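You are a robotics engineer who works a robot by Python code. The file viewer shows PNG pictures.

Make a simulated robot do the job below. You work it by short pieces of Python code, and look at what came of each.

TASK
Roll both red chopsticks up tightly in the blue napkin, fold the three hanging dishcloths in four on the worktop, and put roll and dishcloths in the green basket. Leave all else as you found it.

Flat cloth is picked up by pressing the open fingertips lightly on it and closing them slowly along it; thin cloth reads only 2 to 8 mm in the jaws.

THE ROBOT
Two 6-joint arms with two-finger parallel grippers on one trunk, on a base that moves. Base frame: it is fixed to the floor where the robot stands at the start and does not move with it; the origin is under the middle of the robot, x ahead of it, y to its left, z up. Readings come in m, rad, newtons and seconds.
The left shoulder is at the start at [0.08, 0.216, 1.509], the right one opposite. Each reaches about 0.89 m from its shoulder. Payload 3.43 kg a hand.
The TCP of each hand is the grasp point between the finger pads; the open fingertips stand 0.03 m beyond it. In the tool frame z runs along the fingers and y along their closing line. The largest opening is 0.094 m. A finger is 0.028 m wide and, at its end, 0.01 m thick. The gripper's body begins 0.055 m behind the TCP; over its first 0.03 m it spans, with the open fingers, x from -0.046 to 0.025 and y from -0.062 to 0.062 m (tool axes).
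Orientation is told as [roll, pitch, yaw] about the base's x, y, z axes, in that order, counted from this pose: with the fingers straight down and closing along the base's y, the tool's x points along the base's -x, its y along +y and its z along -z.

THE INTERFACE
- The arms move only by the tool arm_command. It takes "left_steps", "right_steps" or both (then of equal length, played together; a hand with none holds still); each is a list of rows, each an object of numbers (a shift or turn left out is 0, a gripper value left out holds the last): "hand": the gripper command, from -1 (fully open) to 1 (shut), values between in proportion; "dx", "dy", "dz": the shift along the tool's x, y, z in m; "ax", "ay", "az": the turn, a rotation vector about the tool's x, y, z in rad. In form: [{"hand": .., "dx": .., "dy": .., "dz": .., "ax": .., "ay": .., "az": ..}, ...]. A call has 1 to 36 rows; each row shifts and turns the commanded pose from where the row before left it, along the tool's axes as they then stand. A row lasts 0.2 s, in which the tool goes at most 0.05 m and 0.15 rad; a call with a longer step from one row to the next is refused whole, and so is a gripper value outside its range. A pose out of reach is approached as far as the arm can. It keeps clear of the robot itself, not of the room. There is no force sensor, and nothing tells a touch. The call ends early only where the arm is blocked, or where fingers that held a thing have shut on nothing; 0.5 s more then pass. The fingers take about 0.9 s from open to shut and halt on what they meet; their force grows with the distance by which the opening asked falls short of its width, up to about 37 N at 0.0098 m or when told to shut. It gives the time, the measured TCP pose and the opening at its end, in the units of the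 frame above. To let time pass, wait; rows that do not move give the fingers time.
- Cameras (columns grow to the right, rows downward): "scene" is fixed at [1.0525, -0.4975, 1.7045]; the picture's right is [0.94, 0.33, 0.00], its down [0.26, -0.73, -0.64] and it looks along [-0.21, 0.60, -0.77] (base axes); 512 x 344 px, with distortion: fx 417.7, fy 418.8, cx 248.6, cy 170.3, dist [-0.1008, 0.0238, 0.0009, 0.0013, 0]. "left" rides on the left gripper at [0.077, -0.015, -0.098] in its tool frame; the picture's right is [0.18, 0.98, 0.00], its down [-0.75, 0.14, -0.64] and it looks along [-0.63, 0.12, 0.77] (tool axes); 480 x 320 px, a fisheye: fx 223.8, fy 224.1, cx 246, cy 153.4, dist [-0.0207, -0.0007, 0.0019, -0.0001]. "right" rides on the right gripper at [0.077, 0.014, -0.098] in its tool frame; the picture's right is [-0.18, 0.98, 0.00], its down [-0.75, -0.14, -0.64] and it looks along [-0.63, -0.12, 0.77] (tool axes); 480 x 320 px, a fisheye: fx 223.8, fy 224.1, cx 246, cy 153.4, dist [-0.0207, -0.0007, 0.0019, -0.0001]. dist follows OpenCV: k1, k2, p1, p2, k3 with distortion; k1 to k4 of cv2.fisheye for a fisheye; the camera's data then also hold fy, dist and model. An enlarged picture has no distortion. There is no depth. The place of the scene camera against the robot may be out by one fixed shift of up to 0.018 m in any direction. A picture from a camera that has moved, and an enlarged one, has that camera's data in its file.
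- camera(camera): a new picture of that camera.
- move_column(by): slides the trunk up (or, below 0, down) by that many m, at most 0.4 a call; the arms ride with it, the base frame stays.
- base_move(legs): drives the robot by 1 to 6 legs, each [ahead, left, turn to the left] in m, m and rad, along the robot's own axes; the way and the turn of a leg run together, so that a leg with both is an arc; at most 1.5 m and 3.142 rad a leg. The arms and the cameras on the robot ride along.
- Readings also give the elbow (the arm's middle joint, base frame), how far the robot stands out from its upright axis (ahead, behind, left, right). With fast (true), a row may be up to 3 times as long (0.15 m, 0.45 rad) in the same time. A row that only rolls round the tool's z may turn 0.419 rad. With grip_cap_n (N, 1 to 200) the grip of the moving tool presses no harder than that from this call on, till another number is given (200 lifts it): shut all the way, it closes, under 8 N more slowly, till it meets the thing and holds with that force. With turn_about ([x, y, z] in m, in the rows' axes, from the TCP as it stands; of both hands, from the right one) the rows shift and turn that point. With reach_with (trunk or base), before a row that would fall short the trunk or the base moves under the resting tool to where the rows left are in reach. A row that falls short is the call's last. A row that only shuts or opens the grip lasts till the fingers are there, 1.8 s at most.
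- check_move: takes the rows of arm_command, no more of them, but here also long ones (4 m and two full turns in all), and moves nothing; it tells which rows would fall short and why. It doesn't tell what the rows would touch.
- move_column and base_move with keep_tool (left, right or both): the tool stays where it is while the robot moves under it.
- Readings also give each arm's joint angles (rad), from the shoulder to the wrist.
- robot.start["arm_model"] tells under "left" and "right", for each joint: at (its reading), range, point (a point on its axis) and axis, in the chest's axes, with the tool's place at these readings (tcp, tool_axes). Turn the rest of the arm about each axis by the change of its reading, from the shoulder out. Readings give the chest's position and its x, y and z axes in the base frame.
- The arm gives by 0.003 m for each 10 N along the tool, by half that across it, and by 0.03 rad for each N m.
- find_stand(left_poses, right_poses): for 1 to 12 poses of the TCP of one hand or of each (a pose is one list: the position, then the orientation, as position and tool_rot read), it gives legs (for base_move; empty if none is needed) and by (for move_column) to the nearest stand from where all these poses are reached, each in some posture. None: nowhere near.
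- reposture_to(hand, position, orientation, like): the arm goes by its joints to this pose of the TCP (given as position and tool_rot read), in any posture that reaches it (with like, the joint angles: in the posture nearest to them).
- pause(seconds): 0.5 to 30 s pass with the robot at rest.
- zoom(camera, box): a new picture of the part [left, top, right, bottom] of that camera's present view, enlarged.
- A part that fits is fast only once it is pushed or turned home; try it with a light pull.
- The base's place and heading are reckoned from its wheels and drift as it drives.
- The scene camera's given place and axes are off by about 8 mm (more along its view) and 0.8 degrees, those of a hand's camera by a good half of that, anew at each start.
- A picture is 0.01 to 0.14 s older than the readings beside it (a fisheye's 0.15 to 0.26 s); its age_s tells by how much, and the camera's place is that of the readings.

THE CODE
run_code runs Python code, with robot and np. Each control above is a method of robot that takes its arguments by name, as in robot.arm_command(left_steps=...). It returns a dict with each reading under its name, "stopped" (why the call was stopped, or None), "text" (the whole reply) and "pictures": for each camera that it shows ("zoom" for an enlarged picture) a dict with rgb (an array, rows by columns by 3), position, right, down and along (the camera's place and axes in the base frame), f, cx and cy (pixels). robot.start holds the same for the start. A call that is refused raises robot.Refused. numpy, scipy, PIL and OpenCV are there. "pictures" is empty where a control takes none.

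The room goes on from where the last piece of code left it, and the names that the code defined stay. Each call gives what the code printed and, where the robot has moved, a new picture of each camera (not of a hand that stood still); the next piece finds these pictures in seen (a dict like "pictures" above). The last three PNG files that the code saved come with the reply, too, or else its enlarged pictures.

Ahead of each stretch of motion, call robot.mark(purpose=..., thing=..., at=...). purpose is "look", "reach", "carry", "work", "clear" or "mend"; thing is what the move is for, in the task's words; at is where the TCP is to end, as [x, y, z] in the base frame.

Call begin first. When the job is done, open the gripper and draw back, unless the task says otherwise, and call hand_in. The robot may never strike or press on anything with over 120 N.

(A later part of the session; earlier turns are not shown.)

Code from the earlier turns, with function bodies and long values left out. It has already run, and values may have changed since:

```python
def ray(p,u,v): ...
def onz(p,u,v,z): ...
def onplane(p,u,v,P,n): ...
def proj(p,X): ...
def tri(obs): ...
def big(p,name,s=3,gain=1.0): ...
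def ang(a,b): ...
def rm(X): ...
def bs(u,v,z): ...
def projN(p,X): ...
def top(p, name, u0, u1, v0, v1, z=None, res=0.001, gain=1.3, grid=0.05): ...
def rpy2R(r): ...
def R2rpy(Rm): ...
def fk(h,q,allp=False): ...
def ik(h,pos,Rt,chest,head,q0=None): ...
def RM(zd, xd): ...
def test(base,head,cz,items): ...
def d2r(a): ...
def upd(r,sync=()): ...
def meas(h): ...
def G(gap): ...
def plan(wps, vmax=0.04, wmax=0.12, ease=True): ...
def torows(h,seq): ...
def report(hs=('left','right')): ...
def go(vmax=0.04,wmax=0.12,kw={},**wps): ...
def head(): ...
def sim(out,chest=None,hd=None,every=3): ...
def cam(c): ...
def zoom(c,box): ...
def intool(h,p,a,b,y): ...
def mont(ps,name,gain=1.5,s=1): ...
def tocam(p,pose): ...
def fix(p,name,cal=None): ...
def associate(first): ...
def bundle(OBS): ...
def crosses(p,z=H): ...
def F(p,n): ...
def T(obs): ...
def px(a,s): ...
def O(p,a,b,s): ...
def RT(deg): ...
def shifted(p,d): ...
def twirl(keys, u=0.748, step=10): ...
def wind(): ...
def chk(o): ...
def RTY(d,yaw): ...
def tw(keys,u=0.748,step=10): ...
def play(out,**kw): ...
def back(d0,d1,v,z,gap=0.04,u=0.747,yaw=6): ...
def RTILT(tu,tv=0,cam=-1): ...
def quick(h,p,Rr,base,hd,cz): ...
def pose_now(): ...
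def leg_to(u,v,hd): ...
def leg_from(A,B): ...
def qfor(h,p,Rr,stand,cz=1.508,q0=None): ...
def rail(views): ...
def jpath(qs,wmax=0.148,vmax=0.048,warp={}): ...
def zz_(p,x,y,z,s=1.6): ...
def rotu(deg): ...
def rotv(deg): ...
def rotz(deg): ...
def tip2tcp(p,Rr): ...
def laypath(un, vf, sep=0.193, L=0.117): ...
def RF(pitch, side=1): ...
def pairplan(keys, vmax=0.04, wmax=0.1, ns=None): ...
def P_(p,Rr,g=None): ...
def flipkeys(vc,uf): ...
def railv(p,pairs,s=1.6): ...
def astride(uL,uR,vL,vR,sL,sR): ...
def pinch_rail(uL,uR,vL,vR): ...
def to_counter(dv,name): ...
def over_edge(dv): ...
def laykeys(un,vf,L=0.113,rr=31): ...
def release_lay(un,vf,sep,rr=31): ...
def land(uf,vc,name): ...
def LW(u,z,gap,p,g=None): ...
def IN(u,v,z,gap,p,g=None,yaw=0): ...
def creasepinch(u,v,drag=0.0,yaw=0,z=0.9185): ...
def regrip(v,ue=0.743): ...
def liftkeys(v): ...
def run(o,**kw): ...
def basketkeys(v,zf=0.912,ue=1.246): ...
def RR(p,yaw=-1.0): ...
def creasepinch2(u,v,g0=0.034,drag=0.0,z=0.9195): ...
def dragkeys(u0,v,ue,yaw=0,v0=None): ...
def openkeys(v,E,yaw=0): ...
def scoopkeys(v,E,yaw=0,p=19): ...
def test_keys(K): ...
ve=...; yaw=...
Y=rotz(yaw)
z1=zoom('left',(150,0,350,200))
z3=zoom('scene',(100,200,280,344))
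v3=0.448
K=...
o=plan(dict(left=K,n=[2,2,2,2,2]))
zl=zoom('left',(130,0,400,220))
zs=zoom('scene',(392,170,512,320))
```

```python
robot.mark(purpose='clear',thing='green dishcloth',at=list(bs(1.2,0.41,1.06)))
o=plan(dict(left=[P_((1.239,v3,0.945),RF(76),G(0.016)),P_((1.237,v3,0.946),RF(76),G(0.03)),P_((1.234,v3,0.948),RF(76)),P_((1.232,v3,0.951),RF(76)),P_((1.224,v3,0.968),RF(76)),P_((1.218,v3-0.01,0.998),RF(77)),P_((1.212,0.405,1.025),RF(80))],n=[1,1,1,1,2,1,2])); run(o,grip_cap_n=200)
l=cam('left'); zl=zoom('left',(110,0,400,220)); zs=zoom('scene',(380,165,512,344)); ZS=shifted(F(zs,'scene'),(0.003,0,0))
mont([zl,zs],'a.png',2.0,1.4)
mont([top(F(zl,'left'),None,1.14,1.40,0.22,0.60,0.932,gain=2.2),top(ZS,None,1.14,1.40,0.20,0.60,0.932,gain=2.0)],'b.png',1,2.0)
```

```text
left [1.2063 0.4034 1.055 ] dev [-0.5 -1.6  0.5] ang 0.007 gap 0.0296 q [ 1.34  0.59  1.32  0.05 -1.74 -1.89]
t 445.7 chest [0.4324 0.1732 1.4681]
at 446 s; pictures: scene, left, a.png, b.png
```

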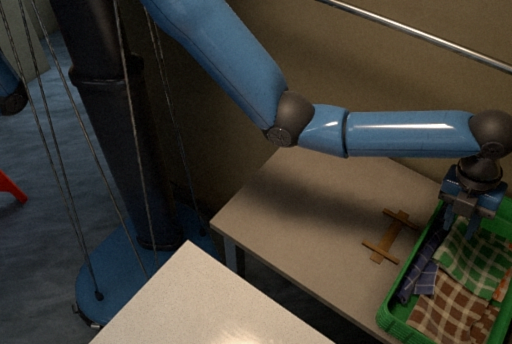

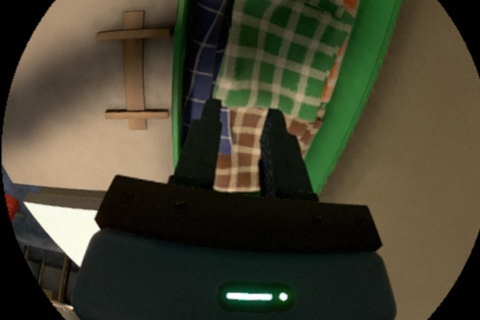

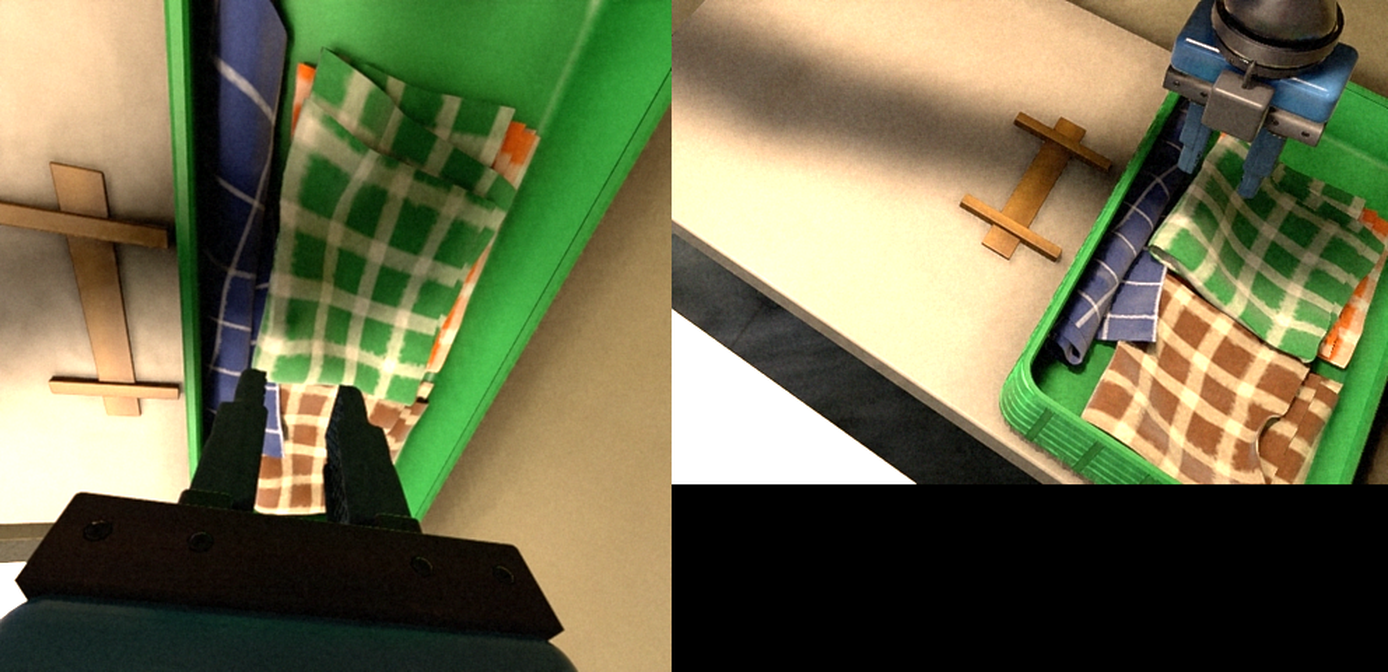

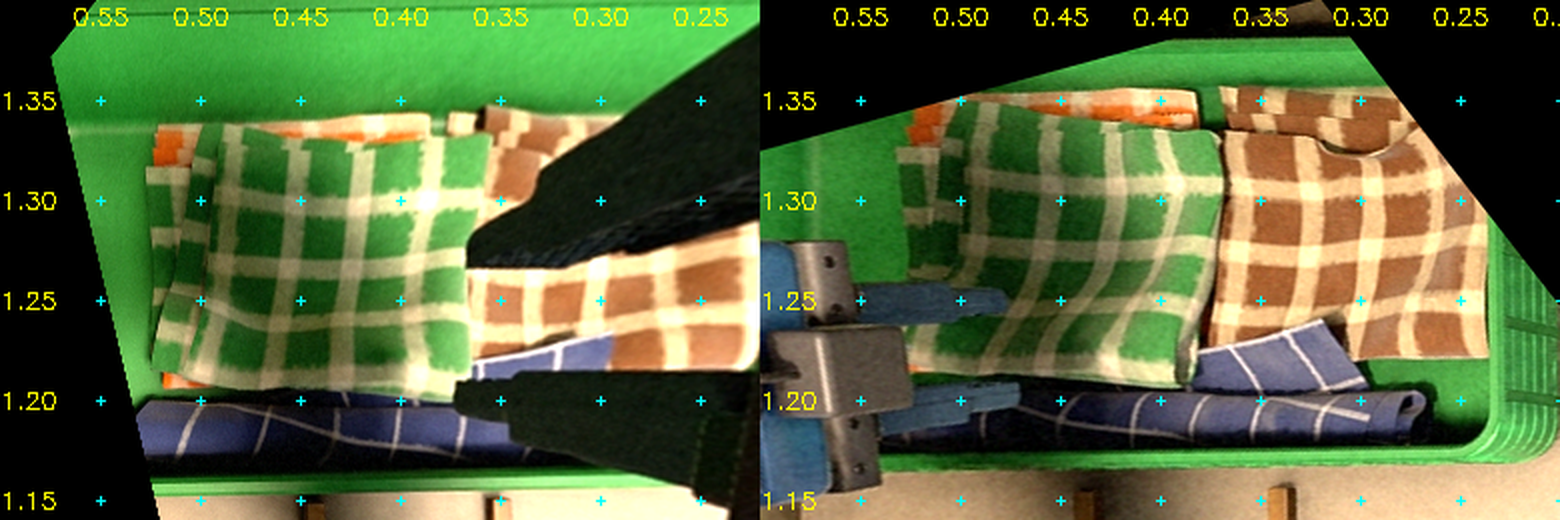

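```python
robot.mark(purpose='mend',thing='green dishcloth',at=list(bs(1.286,0.462,0.956)))
o=plan(dict(left=[P_((1.275,0.43,0.985),RF(68),G(0.004)),P_((1.305,0.443,0.943),RF(62)),P_((1.306,0.444,0.9285),RF(62)),P_((1.300,0.464,0.9285),RF(62))],n=[3,2,2,3])); run(o)
robot.mark(purpose='clear',thing='green dishcloth',at=list(bs(1.2,0.41,1.06)))
o=plan(dict(left=[P_((1.299,0.464,0.948),RF(63)),P_((1.26,0.44,0.995),RF(70),G(0.02)),P_((1.212,0.405,1.025),RF(78),G(0.04))],n=[1,2,2])); run(o)
l=cam('left'); zl=zoom('left',(110,0,400,220)); zs=zoom('scene',(380,165,512,344)); ZS=shifted(F(zs,'scene'),(0.003,0,0))
mont([zl,zs],'a.png',2.0,1.4)
mont([top(F(zl,'left'),None,1.14,1.40,0.22,0.60,0.930,gain=2.2),top(ZS,None,1.14,1.40,0.20,0.60,0.930,gain=2.0)],'b.png',1,2.0)
```

```text
left [1.2856 0.4637 0.9556] dev [-0.3 -0.3  0.6] ang 0.009 gap 0.0032 q [ 1.43  0.78  0.58  0.24 -0.94 -2.1 ]
t 448.0 chest [0.4322 0.1737 1.4681]
left [1.2058 0.4047 1.0545] dev [-0.  -0.3  0.2] ang 0.002 gap 0.0403 q [ 1.35  0.57  1.35  0.07 -1.72 -1.9 ]
t 449.5 chest [0.4325 0.1737 1.4681]
at 450 s; pictures: scene, left, a.png, b.png
```

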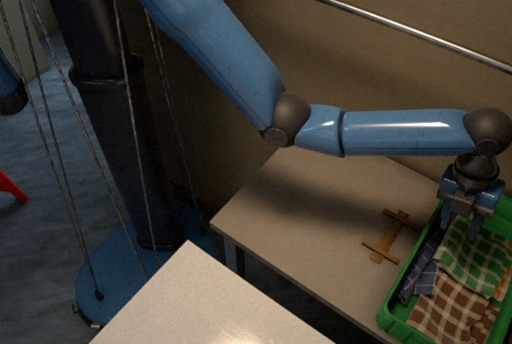

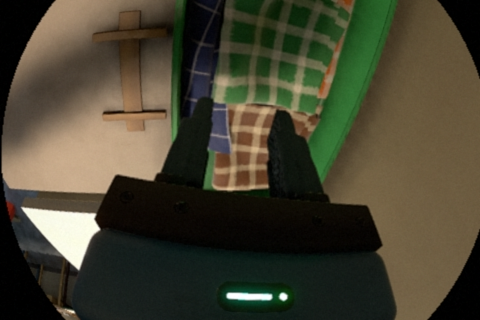

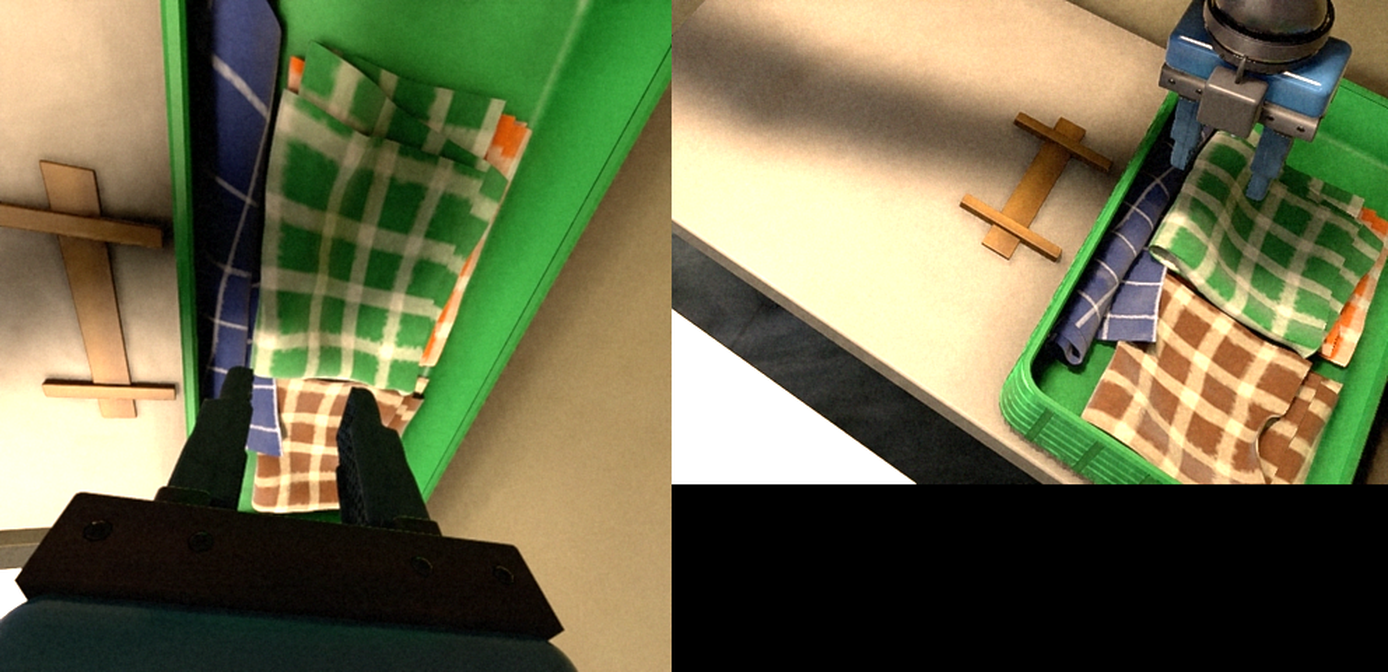

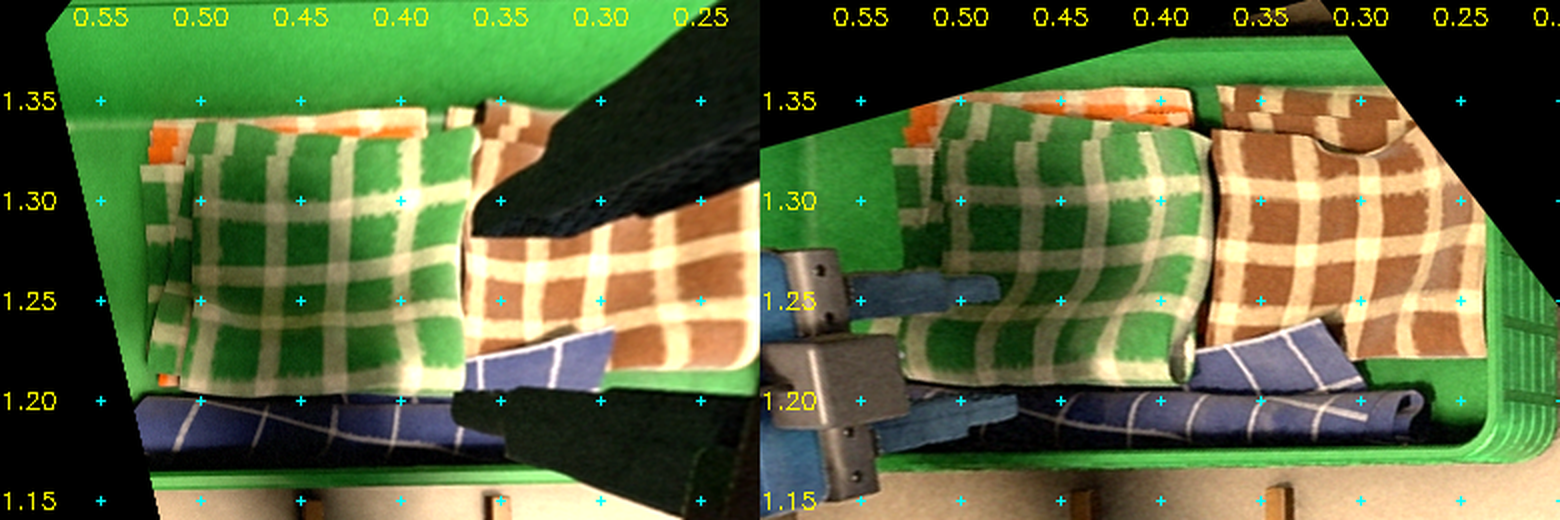

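```python
robot.mark(purpose='clear',thing='green basket',at=list(bs(1.0,0.2,1.11)))
o=plan(dict(left=[P_((1.15,0.34,1.06),RF(70),G(0.07)),P_((1.02,0.20,1.085),rotz(-6)@RF(58),-1.0)],n=[3,5])); run(o)
robot.pause(seconds=2)
zs=zoom('scene',(370,160,512,344)); big(zs,'a.png',2,1.8)
l=cam('left'); r_=cam('right'); mont([l,r_],'b.png',1.3,1.5)
```

```text
left [1.0046 0.2009 1.1115] dev [ 0.4 -0.8  1.1] ang 0.004 gap 0.0941 q [ 0.96 -0.17  2.46  0.03 -1.74 -1.62]
t 451.7 chest [0.4327 0.1738 1.4681]
at 454 s; pictures: scene, left, a.png, b.png
```

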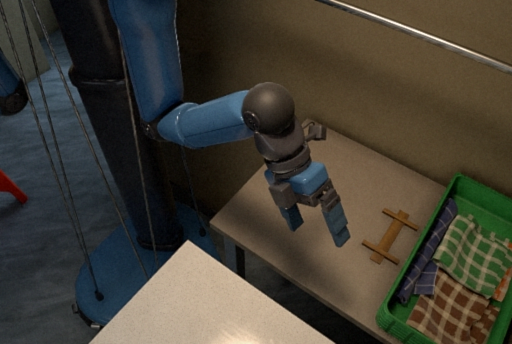

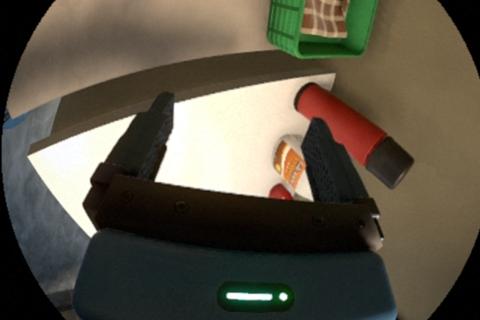

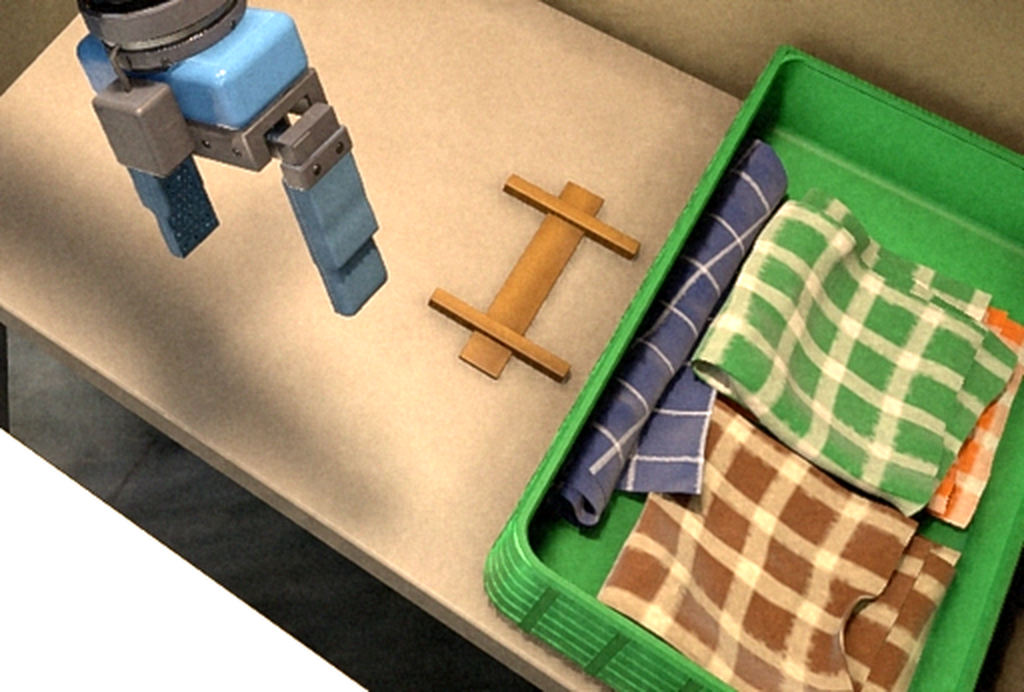

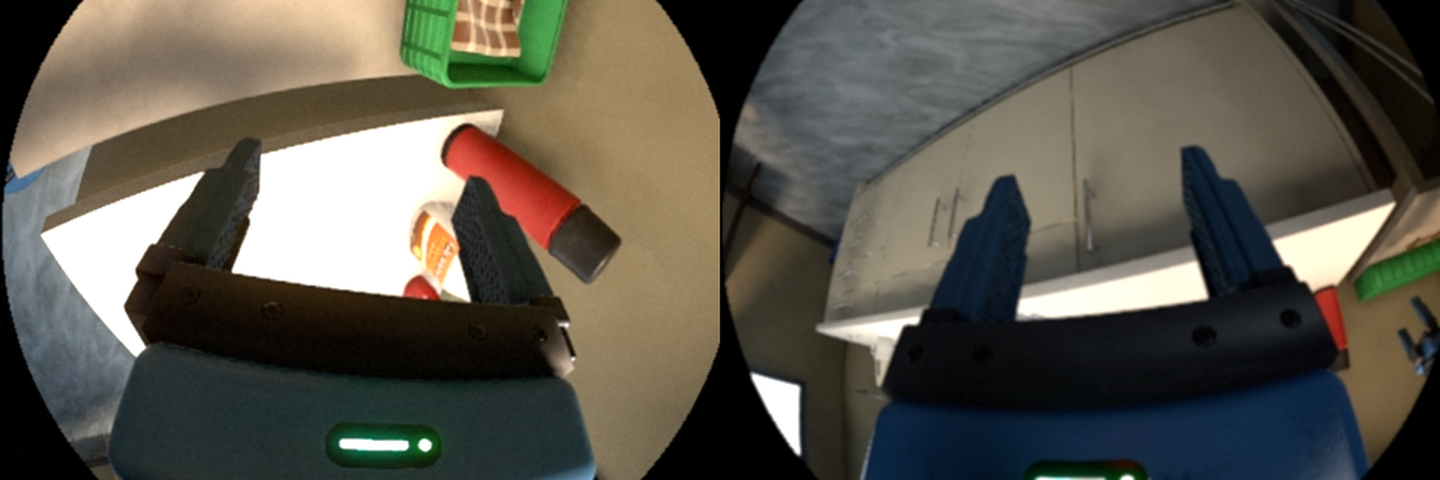

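Request:
hand_in()

```text
Handed in.
```

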